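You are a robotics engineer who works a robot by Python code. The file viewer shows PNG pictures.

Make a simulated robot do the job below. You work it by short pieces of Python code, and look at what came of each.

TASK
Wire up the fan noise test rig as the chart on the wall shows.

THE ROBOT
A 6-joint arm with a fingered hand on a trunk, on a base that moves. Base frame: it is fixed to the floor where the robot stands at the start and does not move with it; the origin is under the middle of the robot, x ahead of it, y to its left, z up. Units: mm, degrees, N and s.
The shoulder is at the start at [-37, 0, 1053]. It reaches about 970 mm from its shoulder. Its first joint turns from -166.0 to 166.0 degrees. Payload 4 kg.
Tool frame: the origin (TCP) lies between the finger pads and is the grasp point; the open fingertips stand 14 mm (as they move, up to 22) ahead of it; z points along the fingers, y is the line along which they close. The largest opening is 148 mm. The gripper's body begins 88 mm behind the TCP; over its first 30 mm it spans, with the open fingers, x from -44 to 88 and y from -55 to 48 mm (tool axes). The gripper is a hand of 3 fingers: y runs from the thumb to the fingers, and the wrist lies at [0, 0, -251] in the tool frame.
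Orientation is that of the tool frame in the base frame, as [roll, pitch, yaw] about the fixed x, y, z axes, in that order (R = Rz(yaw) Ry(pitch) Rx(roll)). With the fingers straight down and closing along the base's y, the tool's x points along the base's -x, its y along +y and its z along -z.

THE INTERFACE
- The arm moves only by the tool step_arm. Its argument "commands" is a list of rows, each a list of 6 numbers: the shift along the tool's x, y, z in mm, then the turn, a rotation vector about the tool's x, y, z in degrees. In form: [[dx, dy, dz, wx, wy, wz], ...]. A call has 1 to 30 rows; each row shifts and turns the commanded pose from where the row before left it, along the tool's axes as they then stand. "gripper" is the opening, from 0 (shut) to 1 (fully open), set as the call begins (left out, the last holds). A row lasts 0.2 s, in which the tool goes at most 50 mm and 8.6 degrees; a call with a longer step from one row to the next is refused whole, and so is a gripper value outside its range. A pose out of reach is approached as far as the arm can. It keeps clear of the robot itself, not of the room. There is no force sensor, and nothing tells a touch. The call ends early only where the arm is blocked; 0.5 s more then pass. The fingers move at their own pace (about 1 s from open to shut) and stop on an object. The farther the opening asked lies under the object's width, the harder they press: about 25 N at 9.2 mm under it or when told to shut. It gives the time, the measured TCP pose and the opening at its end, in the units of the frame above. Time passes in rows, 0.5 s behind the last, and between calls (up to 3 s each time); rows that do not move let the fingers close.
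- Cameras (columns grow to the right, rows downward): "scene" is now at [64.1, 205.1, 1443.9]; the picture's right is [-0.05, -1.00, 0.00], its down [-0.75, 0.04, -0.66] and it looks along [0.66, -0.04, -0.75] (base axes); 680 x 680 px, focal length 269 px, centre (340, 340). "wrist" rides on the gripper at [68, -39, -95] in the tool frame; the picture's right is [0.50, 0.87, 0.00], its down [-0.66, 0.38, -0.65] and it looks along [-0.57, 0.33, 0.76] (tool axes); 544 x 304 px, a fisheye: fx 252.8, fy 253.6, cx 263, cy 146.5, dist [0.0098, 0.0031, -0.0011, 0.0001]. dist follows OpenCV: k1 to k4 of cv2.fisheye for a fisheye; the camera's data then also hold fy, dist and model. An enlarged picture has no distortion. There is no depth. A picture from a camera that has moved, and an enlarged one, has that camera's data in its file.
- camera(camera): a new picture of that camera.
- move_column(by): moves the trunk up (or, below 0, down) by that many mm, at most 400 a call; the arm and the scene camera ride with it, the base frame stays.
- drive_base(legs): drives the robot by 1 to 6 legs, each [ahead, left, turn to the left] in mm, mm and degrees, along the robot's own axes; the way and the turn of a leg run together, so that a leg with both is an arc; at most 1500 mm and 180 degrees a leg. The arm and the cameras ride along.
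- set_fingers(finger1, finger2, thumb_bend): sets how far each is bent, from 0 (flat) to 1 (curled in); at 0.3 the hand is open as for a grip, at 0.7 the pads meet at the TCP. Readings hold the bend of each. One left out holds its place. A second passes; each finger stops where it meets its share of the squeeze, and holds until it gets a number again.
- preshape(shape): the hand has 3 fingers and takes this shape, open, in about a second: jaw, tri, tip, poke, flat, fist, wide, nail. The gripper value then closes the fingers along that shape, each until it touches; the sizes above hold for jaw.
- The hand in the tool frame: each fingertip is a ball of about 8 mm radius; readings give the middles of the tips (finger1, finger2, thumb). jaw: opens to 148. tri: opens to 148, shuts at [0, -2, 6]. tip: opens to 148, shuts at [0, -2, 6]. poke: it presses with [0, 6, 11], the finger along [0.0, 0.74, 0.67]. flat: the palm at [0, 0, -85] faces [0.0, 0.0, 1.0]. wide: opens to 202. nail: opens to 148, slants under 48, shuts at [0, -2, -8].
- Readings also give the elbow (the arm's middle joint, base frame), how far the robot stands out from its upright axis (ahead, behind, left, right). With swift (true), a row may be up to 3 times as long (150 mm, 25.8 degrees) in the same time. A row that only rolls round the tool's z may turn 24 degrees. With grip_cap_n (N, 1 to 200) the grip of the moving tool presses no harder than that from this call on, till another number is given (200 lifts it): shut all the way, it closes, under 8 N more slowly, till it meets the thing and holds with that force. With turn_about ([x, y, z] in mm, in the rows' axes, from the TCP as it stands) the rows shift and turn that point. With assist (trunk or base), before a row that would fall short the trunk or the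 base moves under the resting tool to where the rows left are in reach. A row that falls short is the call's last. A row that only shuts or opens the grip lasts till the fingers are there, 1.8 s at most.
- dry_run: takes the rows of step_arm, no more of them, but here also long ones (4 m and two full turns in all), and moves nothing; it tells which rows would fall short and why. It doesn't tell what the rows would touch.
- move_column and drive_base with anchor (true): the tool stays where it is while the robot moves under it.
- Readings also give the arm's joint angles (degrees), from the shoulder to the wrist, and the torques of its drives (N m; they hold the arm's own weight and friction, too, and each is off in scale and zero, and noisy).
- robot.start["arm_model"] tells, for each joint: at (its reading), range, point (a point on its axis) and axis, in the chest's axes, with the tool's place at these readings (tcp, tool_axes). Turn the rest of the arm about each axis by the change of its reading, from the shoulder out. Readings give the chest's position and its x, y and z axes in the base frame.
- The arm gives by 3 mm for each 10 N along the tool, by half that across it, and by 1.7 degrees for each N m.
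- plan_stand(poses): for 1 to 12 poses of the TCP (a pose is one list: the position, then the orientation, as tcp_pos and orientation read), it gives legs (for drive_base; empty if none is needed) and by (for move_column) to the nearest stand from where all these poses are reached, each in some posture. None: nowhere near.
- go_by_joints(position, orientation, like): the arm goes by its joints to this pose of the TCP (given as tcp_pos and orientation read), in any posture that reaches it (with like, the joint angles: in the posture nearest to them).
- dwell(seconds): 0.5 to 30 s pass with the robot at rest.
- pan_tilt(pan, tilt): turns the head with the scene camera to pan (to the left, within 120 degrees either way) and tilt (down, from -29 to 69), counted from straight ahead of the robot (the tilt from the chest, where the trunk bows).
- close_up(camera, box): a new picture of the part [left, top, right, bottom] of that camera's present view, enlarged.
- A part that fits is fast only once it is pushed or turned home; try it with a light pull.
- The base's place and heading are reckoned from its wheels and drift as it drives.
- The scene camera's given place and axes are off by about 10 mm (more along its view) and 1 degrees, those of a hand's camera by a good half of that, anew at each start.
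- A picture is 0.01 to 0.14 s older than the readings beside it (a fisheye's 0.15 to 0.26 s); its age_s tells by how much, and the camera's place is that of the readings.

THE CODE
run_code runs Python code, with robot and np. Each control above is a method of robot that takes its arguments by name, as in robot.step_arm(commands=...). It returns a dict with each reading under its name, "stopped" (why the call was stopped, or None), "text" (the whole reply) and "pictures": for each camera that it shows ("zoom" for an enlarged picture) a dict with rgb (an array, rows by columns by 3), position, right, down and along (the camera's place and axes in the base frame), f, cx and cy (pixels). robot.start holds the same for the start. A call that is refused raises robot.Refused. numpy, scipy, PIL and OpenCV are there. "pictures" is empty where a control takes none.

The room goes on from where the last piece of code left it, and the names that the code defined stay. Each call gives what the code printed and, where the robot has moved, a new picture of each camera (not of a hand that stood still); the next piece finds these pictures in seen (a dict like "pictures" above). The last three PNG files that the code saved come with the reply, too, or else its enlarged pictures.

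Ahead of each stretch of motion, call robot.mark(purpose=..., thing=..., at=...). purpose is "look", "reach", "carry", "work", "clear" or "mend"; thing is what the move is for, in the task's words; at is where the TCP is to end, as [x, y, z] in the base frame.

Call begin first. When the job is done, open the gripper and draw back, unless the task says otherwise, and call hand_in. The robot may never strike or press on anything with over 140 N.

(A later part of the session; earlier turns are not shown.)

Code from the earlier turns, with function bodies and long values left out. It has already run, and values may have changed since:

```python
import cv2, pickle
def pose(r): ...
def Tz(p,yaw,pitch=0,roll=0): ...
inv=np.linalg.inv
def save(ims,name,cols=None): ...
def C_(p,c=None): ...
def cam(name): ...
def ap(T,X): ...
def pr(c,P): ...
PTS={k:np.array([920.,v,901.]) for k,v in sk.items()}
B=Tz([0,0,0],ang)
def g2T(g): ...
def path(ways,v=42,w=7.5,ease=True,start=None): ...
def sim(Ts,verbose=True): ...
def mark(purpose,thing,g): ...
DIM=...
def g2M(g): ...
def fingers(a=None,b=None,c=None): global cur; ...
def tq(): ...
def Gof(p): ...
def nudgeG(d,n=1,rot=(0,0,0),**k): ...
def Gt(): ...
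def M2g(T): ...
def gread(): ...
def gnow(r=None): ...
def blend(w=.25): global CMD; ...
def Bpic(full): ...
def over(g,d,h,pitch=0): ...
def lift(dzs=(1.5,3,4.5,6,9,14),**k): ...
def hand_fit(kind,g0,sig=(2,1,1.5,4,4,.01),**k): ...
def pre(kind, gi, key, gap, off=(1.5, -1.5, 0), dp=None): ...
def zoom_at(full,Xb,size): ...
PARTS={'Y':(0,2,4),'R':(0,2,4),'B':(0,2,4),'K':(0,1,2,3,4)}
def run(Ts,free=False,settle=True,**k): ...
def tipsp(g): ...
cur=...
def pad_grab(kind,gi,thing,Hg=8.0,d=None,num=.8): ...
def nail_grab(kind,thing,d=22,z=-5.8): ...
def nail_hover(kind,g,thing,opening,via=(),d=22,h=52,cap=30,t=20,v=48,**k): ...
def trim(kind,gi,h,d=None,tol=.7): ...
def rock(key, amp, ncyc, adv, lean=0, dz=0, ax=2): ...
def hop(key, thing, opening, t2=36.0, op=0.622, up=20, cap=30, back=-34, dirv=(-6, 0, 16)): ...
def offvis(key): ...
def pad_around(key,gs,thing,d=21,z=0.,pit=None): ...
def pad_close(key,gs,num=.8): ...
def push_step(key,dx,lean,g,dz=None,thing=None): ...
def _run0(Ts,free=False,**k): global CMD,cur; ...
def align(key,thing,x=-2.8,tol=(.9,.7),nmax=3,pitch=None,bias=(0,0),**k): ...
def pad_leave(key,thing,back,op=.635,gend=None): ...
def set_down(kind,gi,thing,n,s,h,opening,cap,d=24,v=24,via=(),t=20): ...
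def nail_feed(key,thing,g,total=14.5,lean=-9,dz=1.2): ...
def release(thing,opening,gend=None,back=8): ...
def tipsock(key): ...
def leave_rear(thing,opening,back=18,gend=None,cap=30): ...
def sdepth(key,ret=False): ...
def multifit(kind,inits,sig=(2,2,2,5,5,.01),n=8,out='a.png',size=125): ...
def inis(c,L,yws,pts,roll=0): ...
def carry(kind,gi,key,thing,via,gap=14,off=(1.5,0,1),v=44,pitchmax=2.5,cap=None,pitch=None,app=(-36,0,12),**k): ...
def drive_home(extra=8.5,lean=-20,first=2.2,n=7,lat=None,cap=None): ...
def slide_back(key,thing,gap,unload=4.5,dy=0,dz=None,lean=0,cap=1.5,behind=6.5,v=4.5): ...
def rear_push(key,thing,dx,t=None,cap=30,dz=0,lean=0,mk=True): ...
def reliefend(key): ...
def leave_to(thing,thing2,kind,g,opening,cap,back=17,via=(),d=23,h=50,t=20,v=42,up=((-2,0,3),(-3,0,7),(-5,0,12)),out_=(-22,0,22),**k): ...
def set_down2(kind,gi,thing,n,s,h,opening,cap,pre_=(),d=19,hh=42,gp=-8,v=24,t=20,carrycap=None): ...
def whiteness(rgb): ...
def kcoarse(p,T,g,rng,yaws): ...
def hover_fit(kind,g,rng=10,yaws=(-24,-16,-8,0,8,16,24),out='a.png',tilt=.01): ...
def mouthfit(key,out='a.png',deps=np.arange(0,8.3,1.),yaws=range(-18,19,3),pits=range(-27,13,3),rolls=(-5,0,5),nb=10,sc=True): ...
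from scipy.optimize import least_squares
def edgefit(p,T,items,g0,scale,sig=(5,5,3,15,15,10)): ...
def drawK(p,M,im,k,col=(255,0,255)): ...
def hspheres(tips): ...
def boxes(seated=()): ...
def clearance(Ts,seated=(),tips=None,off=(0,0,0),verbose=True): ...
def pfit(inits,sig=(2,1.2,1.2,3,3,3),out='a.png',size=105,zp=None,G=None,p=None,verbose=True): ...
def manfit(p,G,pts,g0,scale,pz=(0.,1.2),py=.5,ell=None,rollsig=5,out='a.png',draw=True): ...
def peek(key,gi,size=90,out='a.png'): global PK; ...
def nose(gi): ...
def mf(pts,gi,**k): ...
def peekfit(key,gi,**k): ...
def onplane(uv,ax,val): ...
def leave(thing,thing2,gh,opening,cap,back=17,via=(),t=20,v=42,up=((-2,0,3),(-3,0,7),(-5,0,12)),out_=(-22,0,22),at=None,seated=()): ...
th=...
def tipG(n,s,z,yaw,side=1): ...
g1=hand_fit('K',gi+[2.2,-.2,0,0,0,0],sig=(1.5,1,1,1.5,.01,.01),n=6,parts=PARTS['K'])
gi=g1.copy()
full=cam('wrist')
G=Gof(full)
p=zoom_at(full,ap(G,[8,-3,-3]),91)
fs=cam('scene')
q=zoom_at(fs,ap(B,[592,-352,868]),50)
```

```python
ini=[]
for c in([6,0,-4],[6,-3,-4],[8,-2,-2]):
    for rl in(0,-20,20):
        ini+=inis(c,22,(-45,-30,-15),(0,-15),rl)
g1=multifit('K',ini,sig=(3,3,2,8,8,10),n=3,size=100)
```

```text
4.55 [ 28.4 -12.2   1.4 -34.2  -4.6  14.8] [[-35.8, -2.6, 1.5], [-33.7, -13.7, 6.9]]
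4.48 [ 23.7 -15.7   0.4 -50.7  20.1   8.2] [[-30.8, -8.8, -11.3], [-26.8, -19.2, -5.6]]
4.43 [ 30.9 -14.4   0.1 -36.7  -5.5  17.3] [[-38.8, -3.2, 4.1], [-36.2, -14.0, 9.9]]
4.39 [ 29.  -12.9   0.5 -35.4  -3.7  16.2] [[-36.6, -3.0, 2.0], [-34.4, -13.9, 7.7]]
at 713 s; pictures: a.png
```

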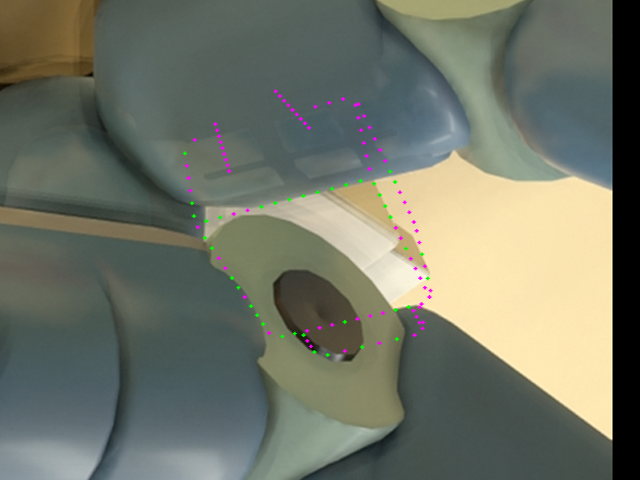

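```python
mark('carry',th,gnow()+[0,0,14,0,0,0]);lift((1.5,3,5,8,11,14))
full=cam('wrist');G=Gof(full);p=zoom_at(full,ap(G,[10,-3,-5]),110)
fs=cam('scene');q=zoom_at(fs,ap(B,[592,-352,872]),50)
save([cv2.resize((255*(p['rgb']/255.)**.7).astype('u1'),(680,680)),(255*(q['rgb']/255.)**.7).astype('u1')],'a.png')
```

```text
t 715.2 G [ 596.6 -344.7  885.  -119.8    0.     0. ] read-cmd [-0.3 -0.4 -0.6  0.4 -0.4 -0.1] q [  8   4 120 -21  54 125] tips [[5.7, 3.7, -10.6], [-5.6, -1.0, -14.5], [0.5, 28.0, -40.2]] [0.76, 0.78, 1.0]
tq [  0.43 -12.46  -5.75  -0.23   0.21   0.07]
[[-2.4, 5.7, -0.2], [-8.1, -5.6, 1.8], [10.3, 0.5, 35.9]]
at 715 s; pictures: scene, wrist, a.png
```

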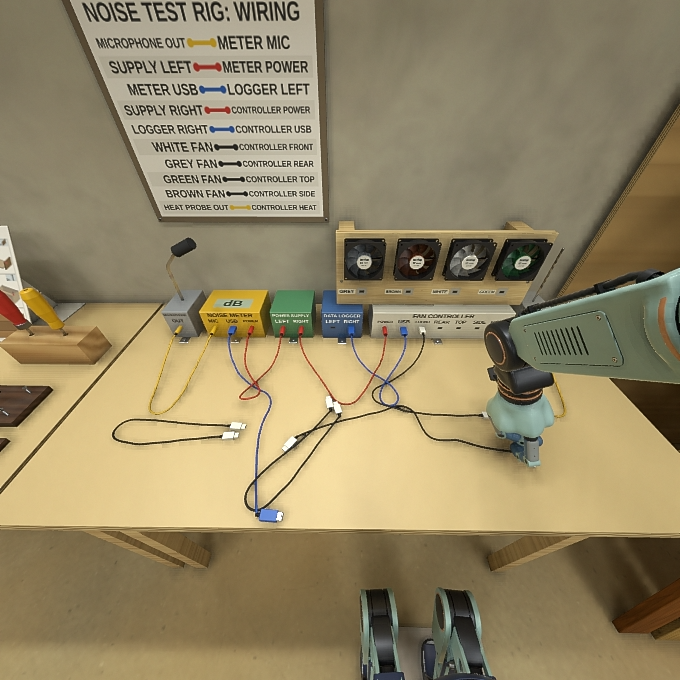

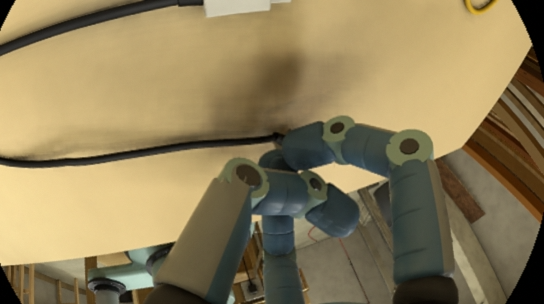

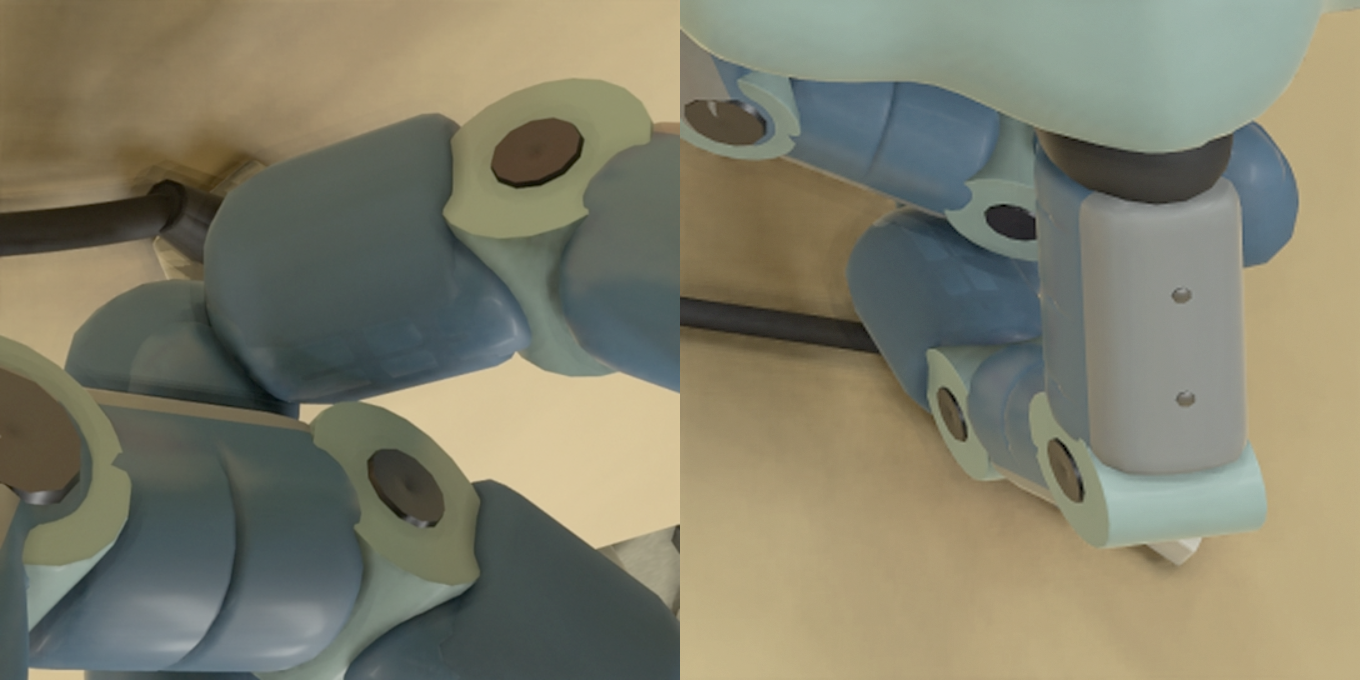

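```python
def onZ(p,T,uv,z,W):
    c=C_(p);uv=np.array(uv,float)*p['rgb'].shape[0]/W
    s=least_squares(lambda a:pr(c,ap(T,[a[0],a[1],z]))-uv,gnow()[:2]);return s.x
T=Bpic(full)
for uv,z in(((170,205),865.2),((0,233),863.5),((90,226),864),((215,240),865.2),((250,160),861.4)):print(uv,onZ(p,T,uv,z,680).round(1))
print(onZ(q,B,(1200-680,537),867.7,680),onZ(q,B,(0,312),863.5,680),onZ(q,B,(190,338),864,680))
```

```text
(170, 205) [ 594.3 -341.4]
(0, 233) [ 593.6 -325.1]
(90, 226) [ 592.3 -333.9]
(215, 240) [ 587.4 -346.7]
(250, 160) [ 593.8 -351.2]
[ 567.32 -365.63] [ 599.79 -311.94] [ 596.   -336.63]
at 715 s; pictures: none, as the robot has not moved
```

```python
gk=np.array([594-29.65*np.cos(np.radians(40)),-342-29.65*np.sin(np.radians(40)),865.25,-140,0,0])
gd=np.r_[ap(g2M([594,-342,871.2,-103,0,0]),[-11,0,0]),-103,0,0]
Ts=path([gd+[0,0,35,0,0,0]],v=16,w=7);print(sim(Ts)[0])
mark('mend',th,gd);run(Ts[:2],settle=False);run(Ts[1:],gripper=.11,grip_cap_n=30,free=True,settle=False);fingers(None,1.0,None);blend(.3)
gk=hover_fit('K',gk,rng=8,yaws=(-12,12))
```

```text
sim ok True n 4 end [  5.  -2. 123. -24.  52. 113.   0.] min [  5.  -2. 120. -24.  52. 113.   0.] max [  8.   3. 123. -21.  54. 125.   0.] min|J6| 52.0 maxstep [1. 2. 1. 1. 1. 4.]
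True
t 715.9 G [ 596.5 -342.4  888.5 -117.    -0.     0. ] read-cmd [ 0.  -1.1 -0.5  0.3 -0.3 -0. ] q [  7   3 120 -22  54 123] tips [[5.7, 3.7, -10.6], [-5.6, -1.0, -14.5], [-0.9, 28.1, -38.7]] [0.76, 0.78, 1.0]
t 717.0 G [ 596.8 -331.3  906.2 -102.9   -0.    -0. ] read-cmd [ 0.8 -0.  -0.   0.2  0.  -0.1] q [  5  -2 123 -24  52 113] tips [[14.2, 8.5, -8.8], [-14.5, 7.9, -8.7], [-0.3, -15.5, -9.0]] [0.71, 0.71, 0.58]
t 718.1 G [ 596.8 -331.3  906.2 -102.9   -0.    -0. ] read-cmd [ 0.7 -0.1  0.1 -0.   0.1 -0.1] q [  5  -2 123 -24  52 113] tips [[14.2, 8.5, -8.8], [-14.5, 7.9, -8.7], [-0.1, 25.8, -36.0]] [0.71, 0.71, 0.99]
tips in G [[2.8, 14.2, -0.3], [2.2, -14.5, -0.6], [9.7, -0.1, 31.2]]
K [ 574.5 -362.6  865.5 -134.7    0.     0. ] score 5.8 table by vision 861.5
at 718 s; pictures: scene, wrist, a.png
```

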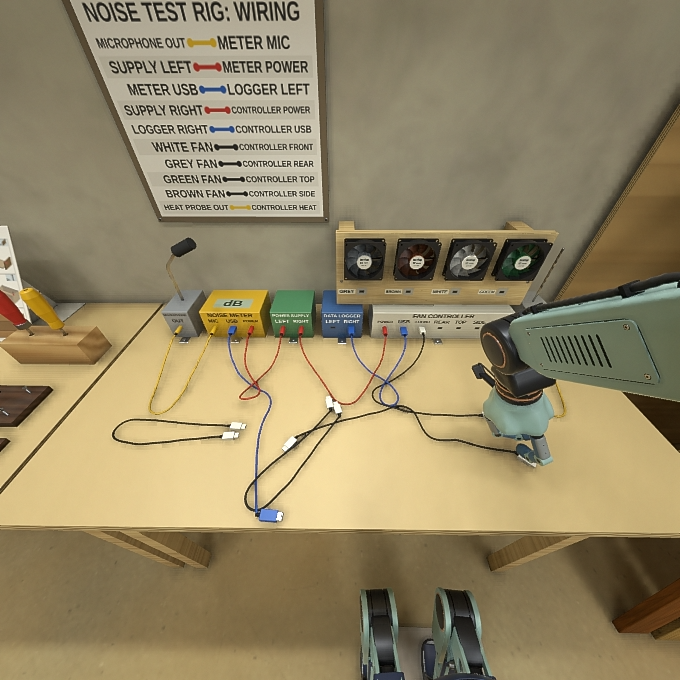

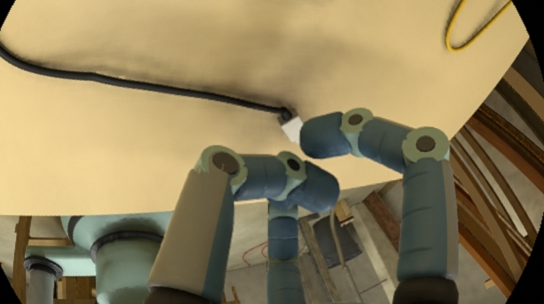

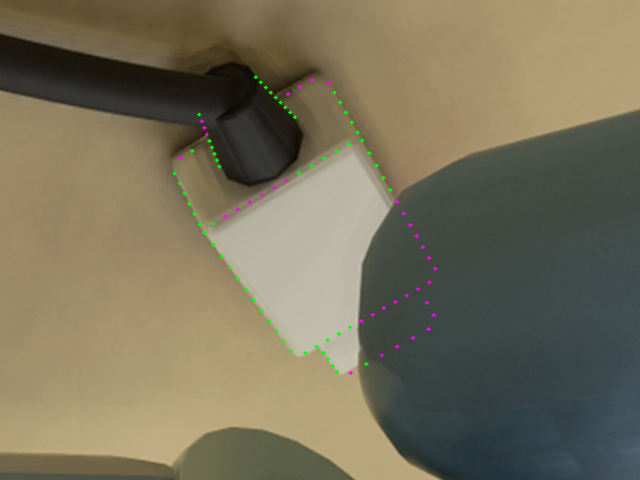

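```python
jn=ap(g2M(gk),[-29.65,0,0]);print(jn)
hd=-106;M=g2M([jn[0],jn[1],871.3,hd,0,0])
w=[np.r_[ap(M,v),hd,0,0] for v in([-8,0,12],[-6.5,0,1.5],[-3,0,0],[2.5,0,0])]
Ts=path(w[:2],v=12,w=7)+path(w[2:],start=w[1],v=3.5,w=7,ease=False)[1:];print(sim(Ts)[0])
mark('mend',th,w[-1]);run(Ts,grip_cap_n=10);tq()
g1=multifit('K',inis([5,0,-5.3],22,(-24,-16,-8,0),(0,))+inis([7,1,-5.3],22,(-16,-8,0),(0,)),sig=(2,2,1,5,.01,.01),n=4)
```

```text
[ 595.35 -341.47  865.47]
sim ok True n 7 end [  7.   2. 125. -25.  47. 117.   0.] min [  5.  -2. 123. -25.  47. 113.   0.] max [  7.   2. 125. -24.  52. 118.   0.] min|J6| 47.0 maxstep [1. 1. 1. 1. 2. 2.]
True
t 720.4 G [ 594.7 -343.9  871.3 -106.    -0.     0. ] read-cmd [-0.4 -0.9 -0.5 -0.1  0.  -0.2] q [  7   2 125 -25  47 117] tips [[14.2, 8.5, -8.8], [-14.5, 7.9, -8.7], [0.1, 26.9, -43.7]] [0.71, 0.71, 1.0]
tq [  0.38 -11.45  -5.52  -0.24   0.13   0.05]
4.0 [ 31.4 -10.5  -5.9 -21.3   0.    0. ] [[-35.6, 12.6, 5.7], [-25.7, -14.3, 5.4]]
4.0 [ 32.8  -7.8  -5.9 -17.8   0.    0. ] [[-35.3, 11.8, 5.6], [-27.0, -15.7, 5.3]]
3.87 [ 28.9  -9.2  -4.9 -28.2   0.    0. ] [[-34.1, 8.2, 4.6], [-21.0, -17.3, 4.3]]
3.48 [30.8 -6.2 -4.9 -3.1  0.   0. ] [[-29.1, 18.8, 4.6], [-28.0, -9.9, 4.3]]
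at 720 s; pictures: scene, wrist, a.png
```

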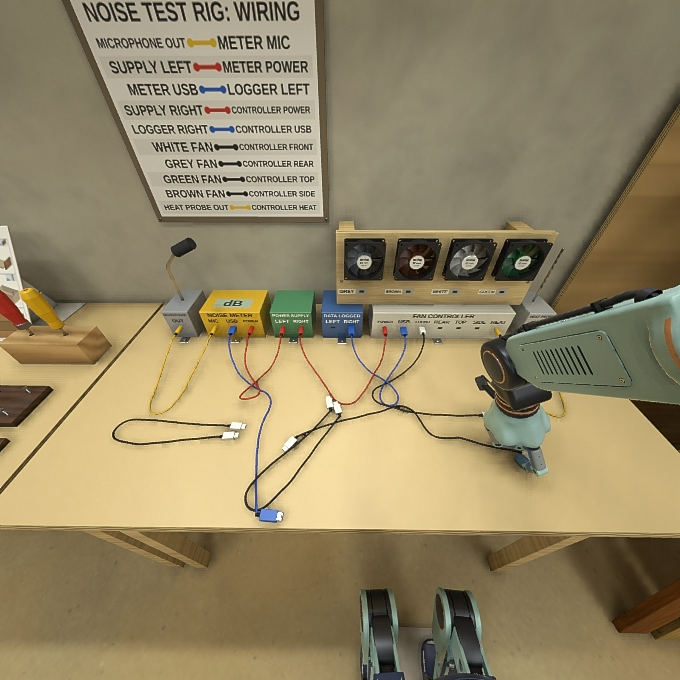

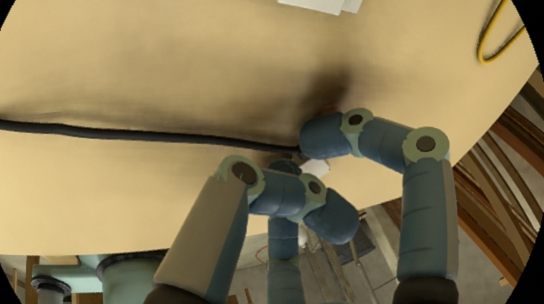

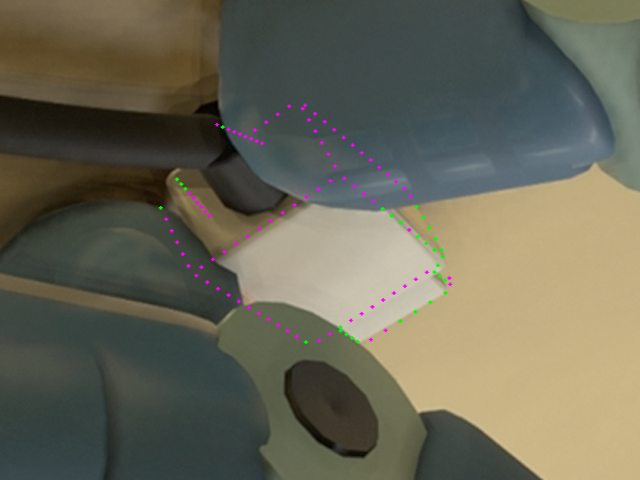

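```python
g1=multifit('K',[[29,-9.5,-4.9,y,0,0] for y in(-32,-28,-25)]+[[30,-11,-5.4,y,0,0] for y in(-32,-28)],sig=(1,1,.7,3,.01,.01),n=5,size=100,out='b.png')
full=cam('wrist');G=Gof(full);p=zoom_at(full,ap(G,[12,-4,-4]),91);save(cv2.resize((255*(p['rgb']/255.)**.7).astype('u1'),(800,800),interpolation=cv2.INTER_CUBIC),'a.png')
print(ap(g2M(g1),[-29.65,0,0]))
```

```text
4.18 [ 31.2 -10.6  -5.6 -25.3   0.    0. ] [[-36.3, 10.2, 5.3], [-24.5, -15.9, 5.0]]
4.13 [ 31.8 -11.9  -6.2 -27.1   0.    0. ] [[-37.8, 10.0, 5.9], [-25.2, -15.8, 5.6]]
3.98 [ 30.6 -10.3  -5.3 -27.2   0.    0. ] [[-35.9, 9.0, 5.0], [-23.3, -16.8, 4.7]]
3.86 [ 29.   -9.3  -4.4 -28.    0.    0. ] [[-34.2, 8.4, 4.2], [-21.2, -17.1, 3.9]]
[ 4.41  2.09 -5.58]
at 720 s; pictures: b.png, a.png
```

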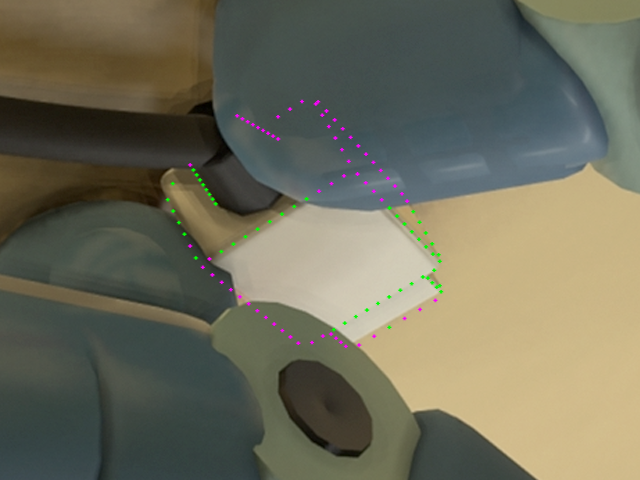

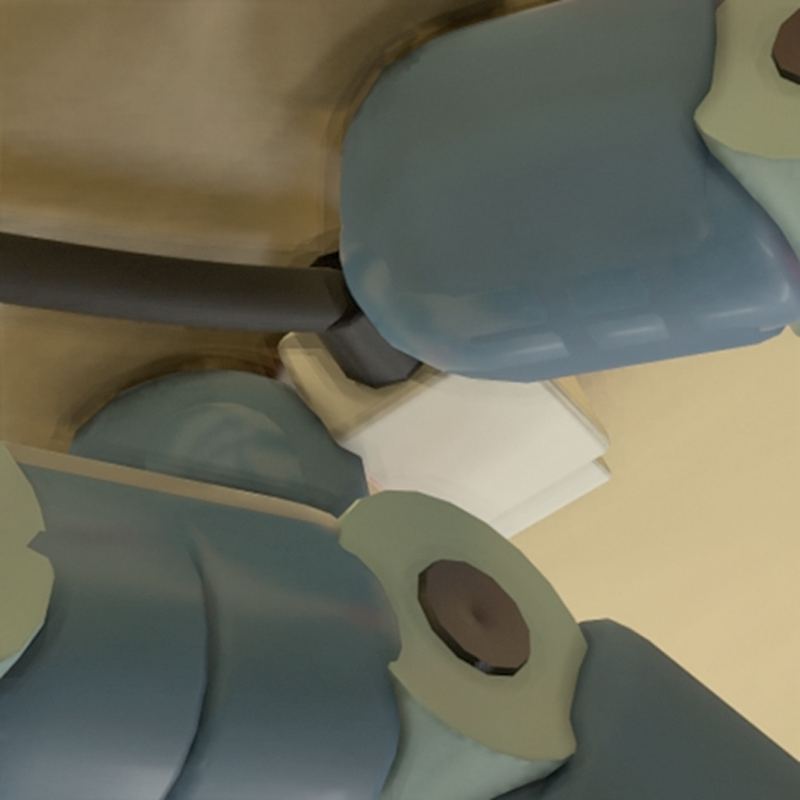

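```python
gi=np.array([30.8,-10.4,-5.4,-26.5,0,0]);Pm=g2M(gread())@g2M(gi);gk=M2g(Pm)
gt=over(gk,28.3,0);gt[3]+=3;gt[2]=871.1;gt[:2]-=(gread()-gnow())[:2]*.3;print(gk,gt,gnow())
Ts=path([gt],v=4,w=7.5);print(sim(Ts)[0]);run(Ts);tq()
g0=M2g(inv(g2M(gread()))@Pm);g0[4:]=0;print(g0)
g1=multifit('K',[g0+[0,0,0,y,0,0] for y in(-4,0,4)]+[g0+[1,1,0,0,0,0],g0+[-1,-1,0,0,0,0]],sig=(1.5,1.5,.7,3,.01,.01),n=5,size=100);print(ap(g2M(g1),[-29.65,0,0]))
```

```text
[ 575.67 -371.46  865.48 -132.65   -0.09   -0.18] [ 594.96 -350.38  871.1  -129.65    0.      0.  ] [ 594.66 -343.87  871.3  -106.     -0.      0.  ]
sim ok True n 5 end [ 10.   6. 118. -19.  55. 132.   0.] min [  7.   2. 118. -25.  47. 117.   0.] max [ 10.   6. 125. -19.  55. 132.   0.] min|J6| 47.0 maxstep [1. 1. 2. 2. 2. 4.]
True
t 722.3 G [ 595.  -350.4  871.1 -129.6    0.     0. ] read-cmd [-0.4 -0.3 -1.2  0.1 -0.1 -0.2] q [ 10   6 118 -19  55 132] tips [[14.2, 8.5, -8.8], [-14.5, 7.9, -8.7], [-0.1, 27.3, -43.2]] [0.71, 0.71, 1.0]
tq [  0.4  -13.37  -5.34  -0.21   0.2    0.02]
[28.03 -1.28 -4.52 -3.1   0.    0.  ]
4.81 [ 28.8  -3.5  -5.4 -10.1   0.    0. ] [[-28.8, 12.8, 5.1], [-24.3, -15.5, 4.8]]
4.79 [ 28.7  -3.4  -5.3 -10.2   0.    0. ] [[-28.7, 12.7, 5.1], [-24.1, -15.6, 4.8]]
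4.76 [ 28.5  -3.2  -5.2 -10.1   0.    0. ] [[-28.4, 12.6, 4.9], [-23.9, -15.7, 4.6]]
4.74 [ 28.3  -3.1  -5.1 -10.2   0.    0. ] [[-28.2, 12.5, 4.8], [-23.7, -15.8, 4.5]]
[-0.34  1.74 -5.41]
at 722 s; pictures: scene, wrist, a.png
```

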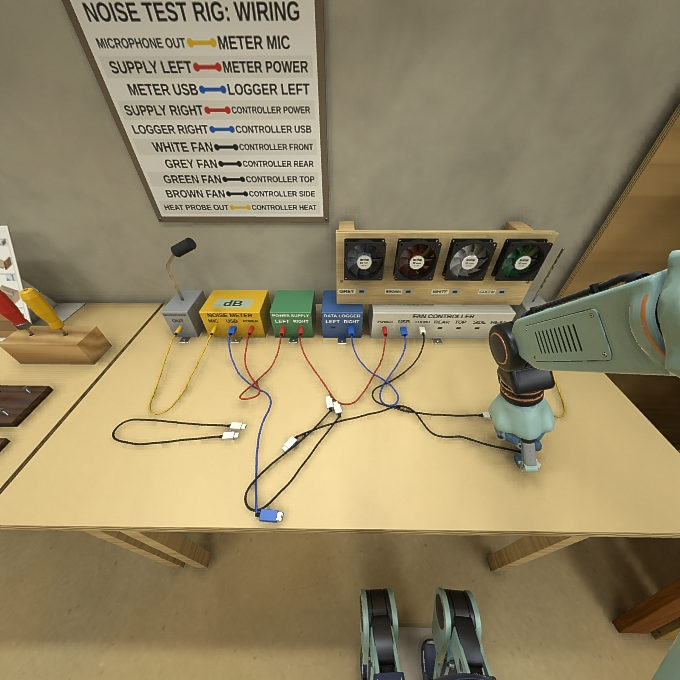

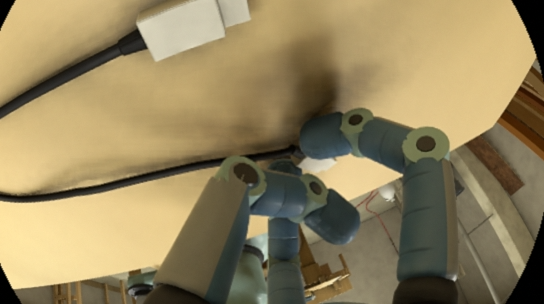

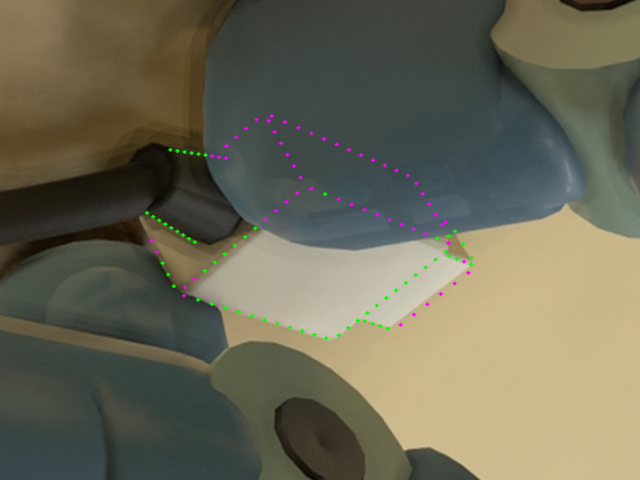

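```python
gi=g1.copy();fingers(.97,None,.97);tq()
full=cam('wrist');G=Gof(full);p=zoom_at(full,ap(G,[12,-2,-4]),100);save(cv2.resize((255*(p['rgb']/255.)**.7).astype('u1'),(800,800),interpolation=cv2.INTER_CUBIC),'a.png')
```

```text
t 723.6 G [ 595.  -350.4  871.1 -129.6    0.     0. ] read-cmd [-0.5 -0.4 -0.9  0.1 -0.1 -0.1] q [ 10   6 118 -19  55 132] tips [[8.7, 3.9, -11.0], [-9.9, 6.2, -8.1], [-0.1, 27.3, -43.2]] [0.74, 0.73, 1.0]
tips in G [[-2.3, 8.7, 0.2], [0.8, -9.9, -1.7], [8.7, -0.1, 38.5]]
tq [  0.3  -12.66  -5.29  -0.07   0.14   0.04]
at 724 s; pictures: scene, wrist, a.png
```

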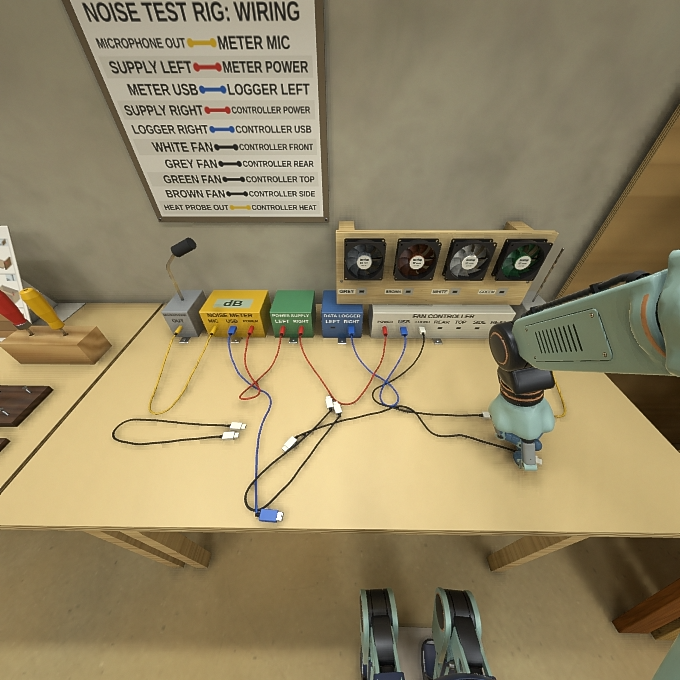

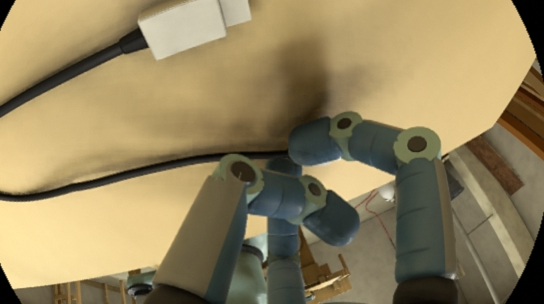

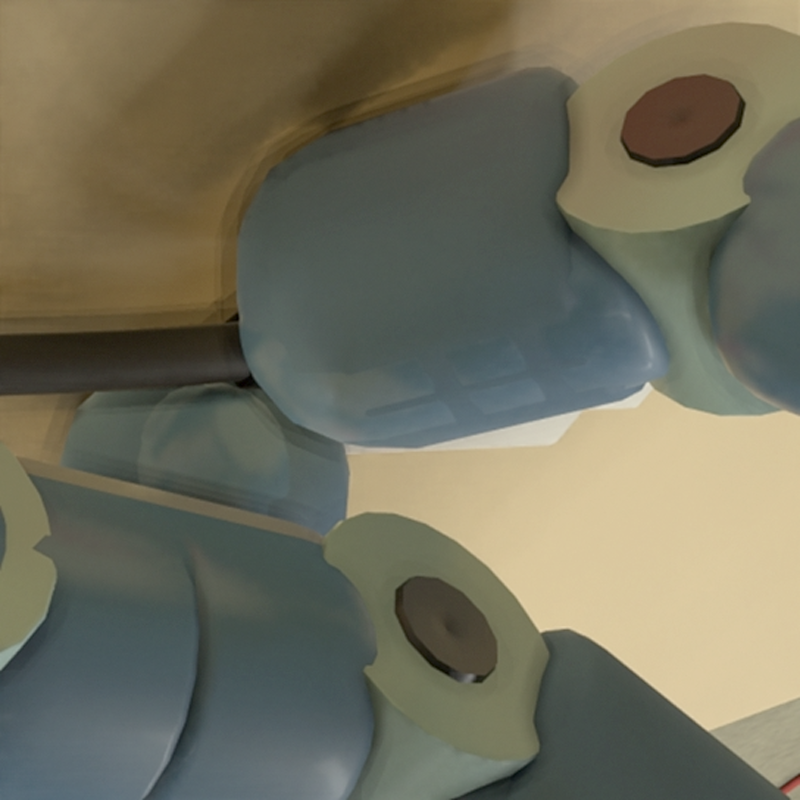

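```python
mark('carry',th,gnow()+[0,0,14,0,0,0]);lift((1.5,3,5,8,11,14))
full=cam('wrist');G=Gof(full);p=zoom_at(full,ap(G,[14,0,-4]),100)
fs=cam('scene');q=zoom_at(fs,ap(B,[588,-358,880]),50)
save([cv2.resize((255*(p['rgb']/255.)**.7).astype('u1'),(680,680)),(255*(q['rgb']/255.)**.7).astype('u1')],'a.png')
```

```text
t 725.3 G [ 595.  -350.4  885.1 -129.6    0.     0. ] read-cmd [-0.5 -0.5 -1.4  0.1  0.  -0.1] q [ 10   5 118 -18  57 131] tips [[8.7, 3.9, -11.0], [-9.9, 6.2, -8.1], [-0.8, 27.9, -42.2]] [0.74, 0.73, 1.0]
tq [  0.37 -12.47  -5.89  -0.25   0.27   0.1 ]
[[-2.3, 8.7, 0.2], [0.8, -9.9, -1.7], [9.6, -0.8, 37.7]]
at 725 s; pictures: scene, wrist, a.png
```

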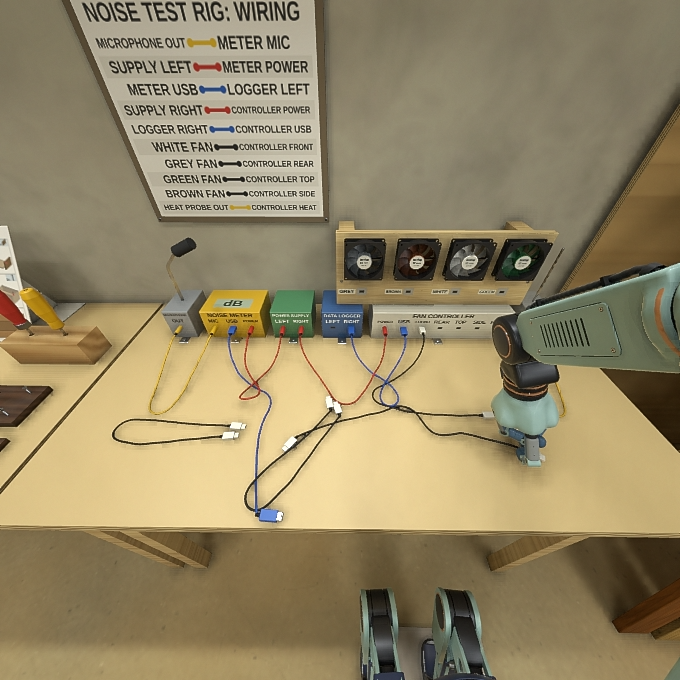

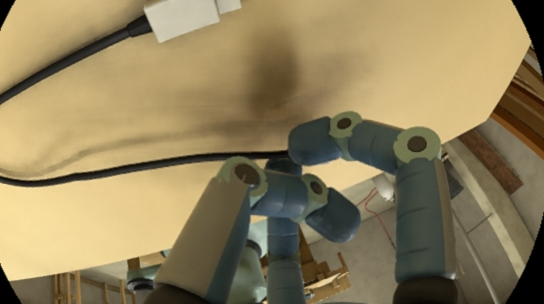

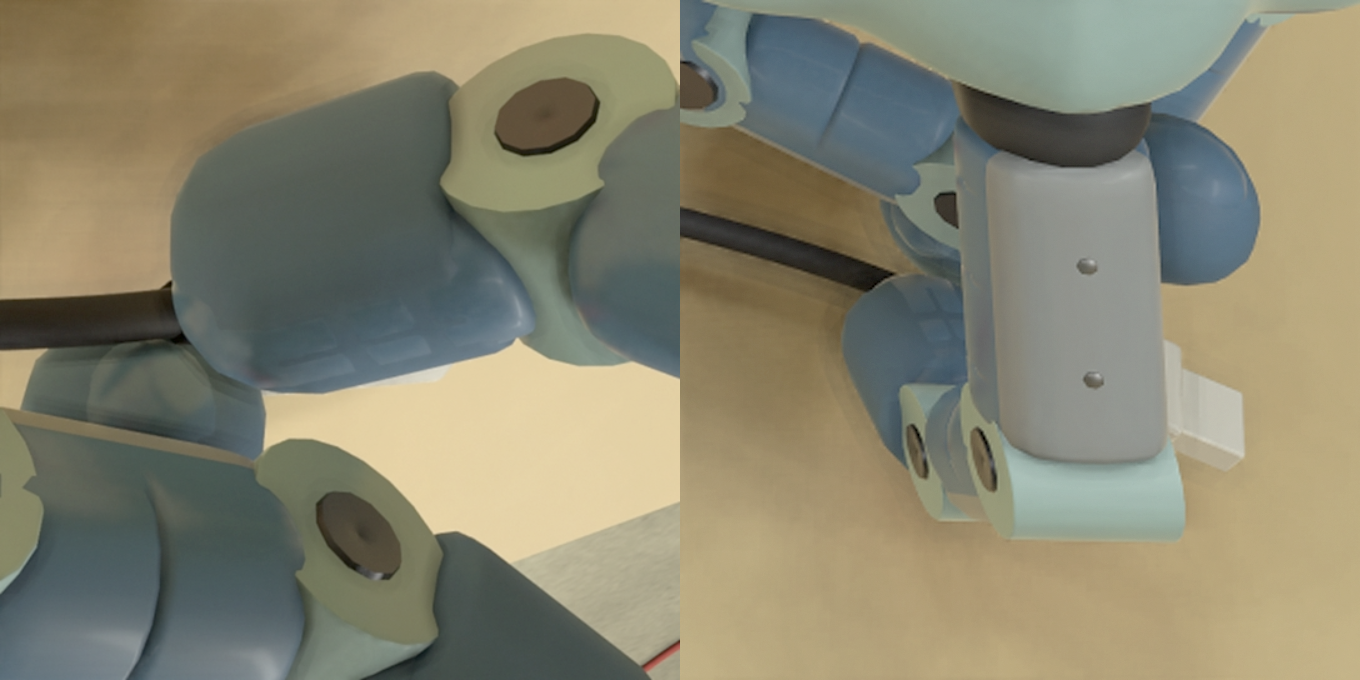

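```python
Gs=pose(cur)@Gt();q=zoom_at(fs,ap(Gs,[30,4,-4]),24);p=zoom_at(full,ap(G,[20,2,-4]),91)
g0=np.array([29.5,5,-4.5,10,0,0])
up=lambda p_:cv2.resize((255*(p_['rgb']/255.)**.8).astype('u1'),(800,800),interpolation=cv2.INTER_CUBIC)
save([drawK(p,G@g2M(g0),up(p),800/p['rgb'].shape[0]),drawK(q,Gs@g2M(g0),up(q),800/q['rgb'].shape[0])],'a.png');save([up(p),up(q)],'b.png')
```

```text
at 725 s; pictures: a.png, b.png
```

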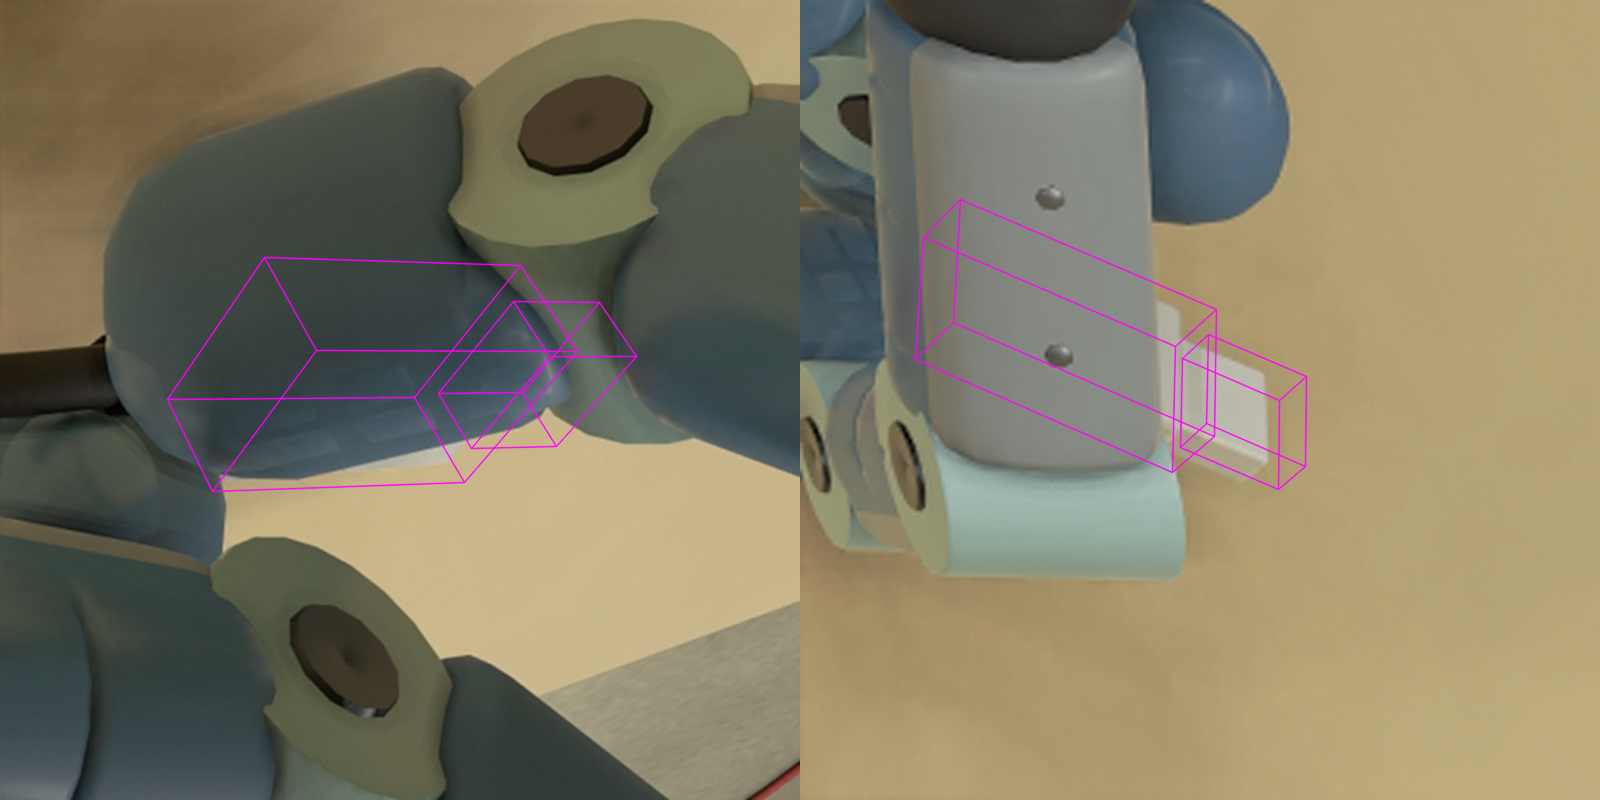

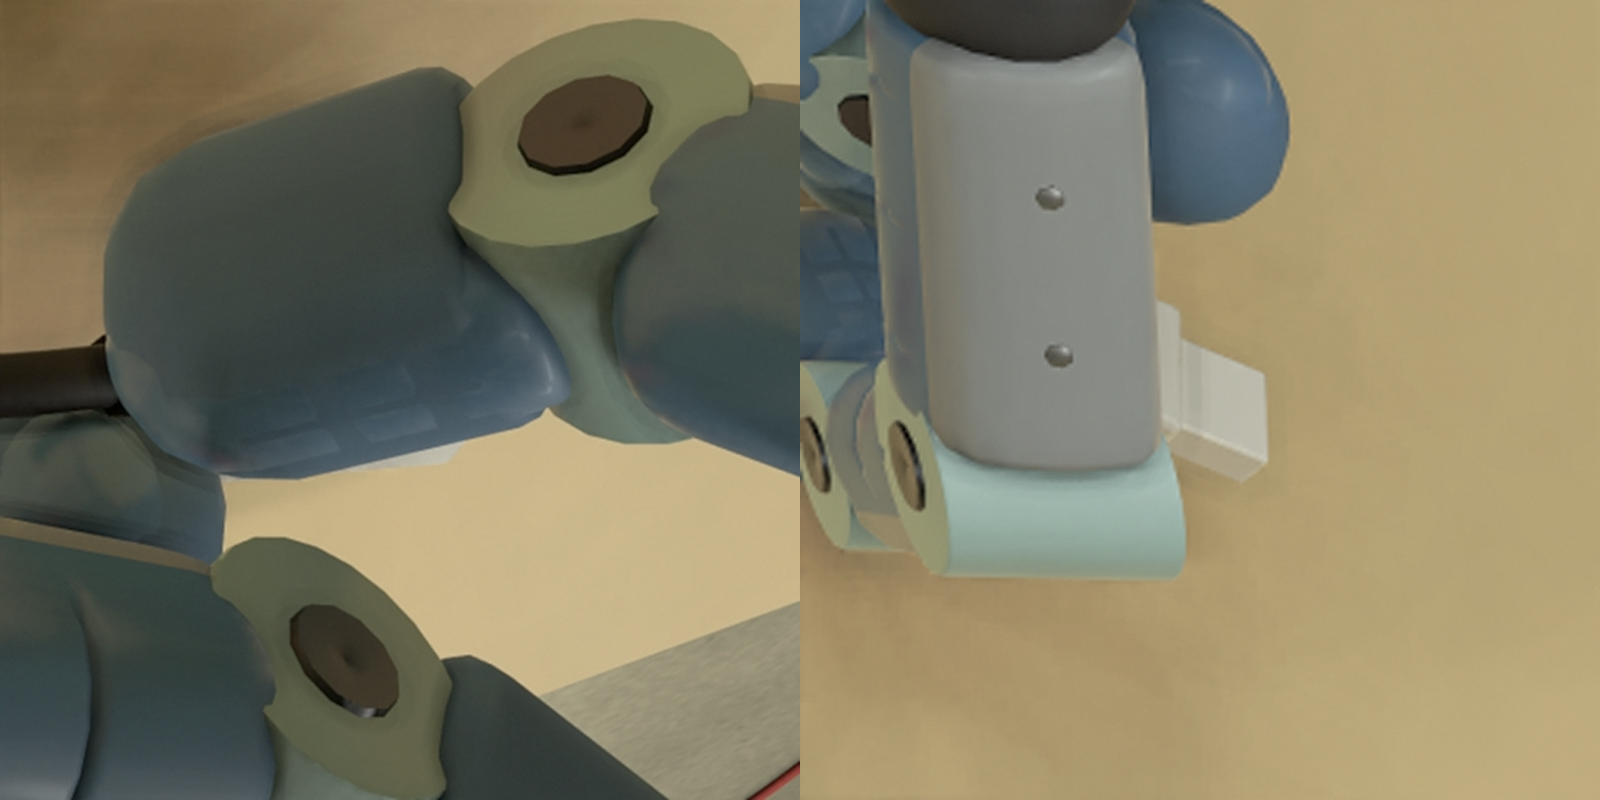

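```python
def KF():
    D=DIM['K'];L,w,h=D['L'],D['W']/2-.1,D['H']/2-.1;wp,hp,Lp=D['Wp']/2,D['Hp']/2,D['Lp']
    return {'FR':([0,-w,h],None),'PR':([Lp,-wp,hp],None),'RR':([-L,-w,h],None),'RL':([-L,w,h],None),'PL':([Lp,wp,hp],None),'FL':([0,w,h],None),'RB':([-L,-w,-h],None),'PRb':([Lp,-wp,-hp],None),'PLb':([Lp,wp,-hp],None),'FLb':([0,w,-h],None),'FRb':([0,-w,-h],None),'QR':([0,-wp,hp],None),'QL':([0,wp,hp],None),
     'right':([-L,-w,h],[0,-w,h]),'left':([-L,w,h],[0,w,h]),'front':([0,-w,h],[0,w,h]),'pright':([0,-wp,hp],[Lp,-wp,hp]),'pleft':([0,wp,hp],[Lp,wp,hp]),'pfront':([Lp,-wp,hp],[Lp,wp,hp]),'rear':([-L,-w,h],[-L,w,h]),'rel':([-L-7.6,0,0],None)}
def fit2v(views,g0,pz=(3.5,1.5),py=1.,ell=(30,1.5),rollsig=6,out='a.png'):
    # views: (picture, G pose in base, points in an 800 px picture, sd of a free sideways shift, px sd)
    F=KF();tp=ap(inv(Gt()),np.array(cur['fingertips']))[:2].mean(0)
    def Tv(x,i):
        c=C_(views[i][0]);M=views[i][1]@g2M(x[:6]);M[:3,3]+=x[6+2*i]*c['right']+x[7+2*i]*c['down'];return M
    def f(x):
        r=[];g=x[:6]
        for i,(p,G,pts,sh,sp) in enumerate(views):
            c=C_(p);M=Tv(x,i);k=800/p['rgb'].shape[0]
            for nm,uv in pts:
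                a,b=F[nm];uv=np.array(uv,float);A=pr(c,ap(M,a))*k
                if b is None:r+=list((A-uv)/sp)
                else:d=pr(c,ap(M,b))*k-A;r.append((d[0]*(uv-A)[1]-d[1]*(uv-A)[0])/np.linalg.norm(d)/sp*1.5)
            r+=list(x[6+2*i:8+2*i]/sh)
        q=ap(inv(g2M(g)),tp);r+=[q[1]/py,(q[2]-pz[0])/pz[1],g[5]/rollsig,(q[0]+ell[0])/ell[1]];return np.array(r)
    s=least_squares(f,np.r_[g0,np.zeros(2*len(views))]);C=inv(s.jac.T@s.jac)[:6,:6];g=s.x[:6];Lp=DIM['K']['Lp']
    J_=np.array([(ap(g2M(g+.01*e),[Lp,0,0])-ap(g2M(g),[Lp,0,0]))/.01 for e in np.eye(6)]).T
    print('g',g.round(1),'sd',np.sqrt(np.diag(C)).round(1),'nose sd',np.sqrt(np.diag(J_@C@J_.T)).round(2),'shift',s.x[6:].round(1),'res',np.abs(s.fun).max().round(1),tipsp(g))
    if out:save([drawK(v[0],Tv(s.x,i),up(v[0]),800/v[0]['rgb'].shape[0]) for i,v in enumerate(views)],out)
    return g
V1=(p,G,[('FR',(447,464)),('right',(360,467)),('right',(400,465)),('front',(457,448))],.05,2.5)
V2=(q,Gs,[('PL',(465,373)),('PR',(468,461)),('PRb',(443,480)),('QR',(381,428)),('FL',(379,309)),('pleft',(420,354)),('pright',(420,443))],3.,2.5)
gi=fit2v([V1,V2],g0)
```

```text
g [27.2  5.6 -5.5 13.3  1.5  0.8] sd [0.9 0.5 0.6 0.8 1.  1.4] nose sd [0.91 0.59 0.61] shift [-0.   0.  -0.5  1.4] res 2.4 [[-28.1, 9.8, 4.9], [-29.3, -9.0, 3.2]]
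at 725 s; pictures: a.png
```

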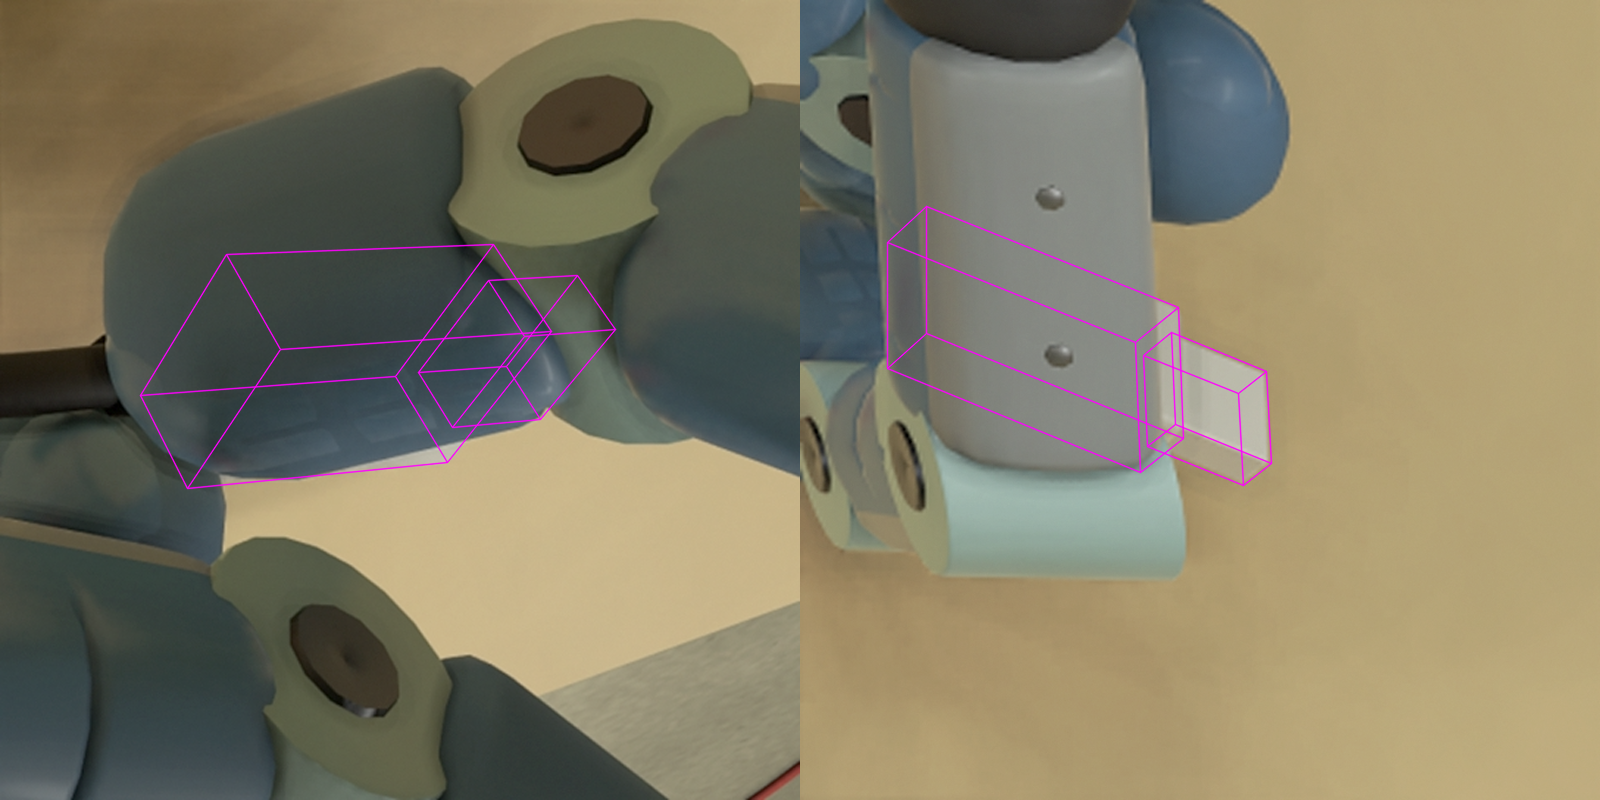

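```python
key='cR'
for yw in(0,5,9):
  for gap in(5.5,0,-2,-4):
    P=Tz(PTS[key]+[-gap,0,0],yw)@Tz([-8.2,0,0],0);g=M2g(P@inv(g2M(gi)));print(yw,gap,g.round(1),end=' ');clearance([g2T(g)],['cF','cU'])
```

```text
0 5.5 [ 878.4 -276.1  906.7  -13.3   -1.6   -0.4] {'ctrl': (15.6, 0, 9), 'cF': (10.4, 0, 4), 'cFr': (12.9, 0, 4)}
0 0 [ 883.9 -276.1  906.7  -13.3   -1.6   -0.4] {'ctrl': (10.1, 0, 9), 'cF': (9.0, 0, 4), 'cFr': (12.9, 0, 4)}
0 -2 [ 885.9 -276.1  906.7  -13.3   -1.6   -0.4] {'ctrl': (8.1, 0, 9), 'cF': (8.9, 0, 4), 'cFr': (12.9, 0, 4)}
0 -4 [ 887.9 -276.1  906.7  -13.3   -1.6   -0.4] {'ctrl': (6.1, 0, 9), 'cF': (8.9, 0, 4), 'cFr': (12.9, 0, 4)}
5 5.5 [ 878.5 -279.2  906.7   -8.3   -1.6   -0.4] {'ctrl': (19.4, 0, 9), 'cF': (13.0, 0, 4), 'cFr': (15.0, 0, 4)}
5 0 [ 884.  -279.2  906.7   -8.3   -1.6   -0.4] {'ctrl': (13.9, 0, 9), 'cF': (11.2, 0, 4), 'cFr': (14.9, 0, 4)}
5 -2 [ 886.  -279.2  906.7   -8.3   -1.6   -0.4] {'ctrl': (11.9, 0, 9), 'cF': (10.9, 0, 4), 'cFr': (14.9, 0, 4)}
5 -4 [ 888.  -279.2  906.7   -8.3   -1.6   -0.4] {'ctrl': (9.9, 0, 9), 'cF': (10.8, 0, 4), 'cFr': (14.9, 0, 4)}
9 5.5 [ 878.7 -281.7  906.7   -4.3   -1.6   -0.4] {'ctrl': (22.3, 0, 9), 'cF': (15.2, 0, 4), 'cFr': (16.6, 0, 5)}
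9 0 [ 884.2 -281.7  906.7   -4.3   -1.6   -0.4] {'ctrl': (16.8, 0, 9), 'cF': (13.2, 0, 4), 'cFr': (16.3, 0, 5)}
9 -2 [ 886.2 -281.7  906.7   -4.3   -1.6   -0.4] {'ctrl': (14.8, 0, 9), 'cF': (12.8, 0, 4), 'cFr': (16.3, 0, 5)}
9 -4 [ 888.2 -281.7  906.7   -4.3   -1.6   -0.4] {'ctrl': (12.8, 0, 9), 'cF': (12.6, 0, 4), 'cFr': (16.3, 0, 5)}
at 725 s; pictures: none, as the robot has not moved
```

```python
gt=pre('K',gi,key,6,(1.0,0,0));print(gt)
Ts=path([[622,-345,925,-108,0,0],[735,-312,942,-55,0,0],gt+[-36,-2,12,-3,0,0],gt],v=40,w=8);print(sim(Ts)[0]);clearance(Ts,['cF','cU'])
mark('carry',th,gt);run(Ts,free=True);tq();peek(key,gi)
fs=cam('scene');save(zoom_at(fs,ap(B,PTS[key]+[-25,0,0]),60),'b.png')
```

```text
[ 876.92 -276.06  906.66  -13.3    -1.62   -0.42]
sim ok True n 17 end [ 4. 20. 89. -5. 38. 12.  0.] min [  3.   0.  89. -24.  37.  12.   0.] max [ 10.  20. 118.  -5.  58. 131.   0.] min|J6| 37.0 maxstep [ 1.  5.  7.  4.  2. 10.]
True
{'cFr': (13.0, 17, 4), 'ctrl': (17.1, 17, 9), 'cF': (11.0, 17, 4)}
t 729.4 G [ 876.8 -275.9  906.5  -13.3   -1.6   -0.4] read-cmd [-0.4  0.6 -0.5  0.1 -0.1 -0.1] q [ 4 20 89 -5 38 12] tips [[9.3, 4.4, -12.2], [-8.9, 2.7, -11.0], [0.1, 26.9, -42.8]] [0.75, 0.75, 1.0]
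tq [  0.4  -19.42  -7.13  -0.02  -0.44   0.1 ]
nose [-6.34  0.34  0.25] ypr [-0.  -0.1 -0.2] G [-42.4   1.2   4.9] tips [[-42.5, 10.8, 6.3], [-47.8, -6.7, 4.7]]
at 729 s; pictures: scene, wrist, a.png, b.png
```

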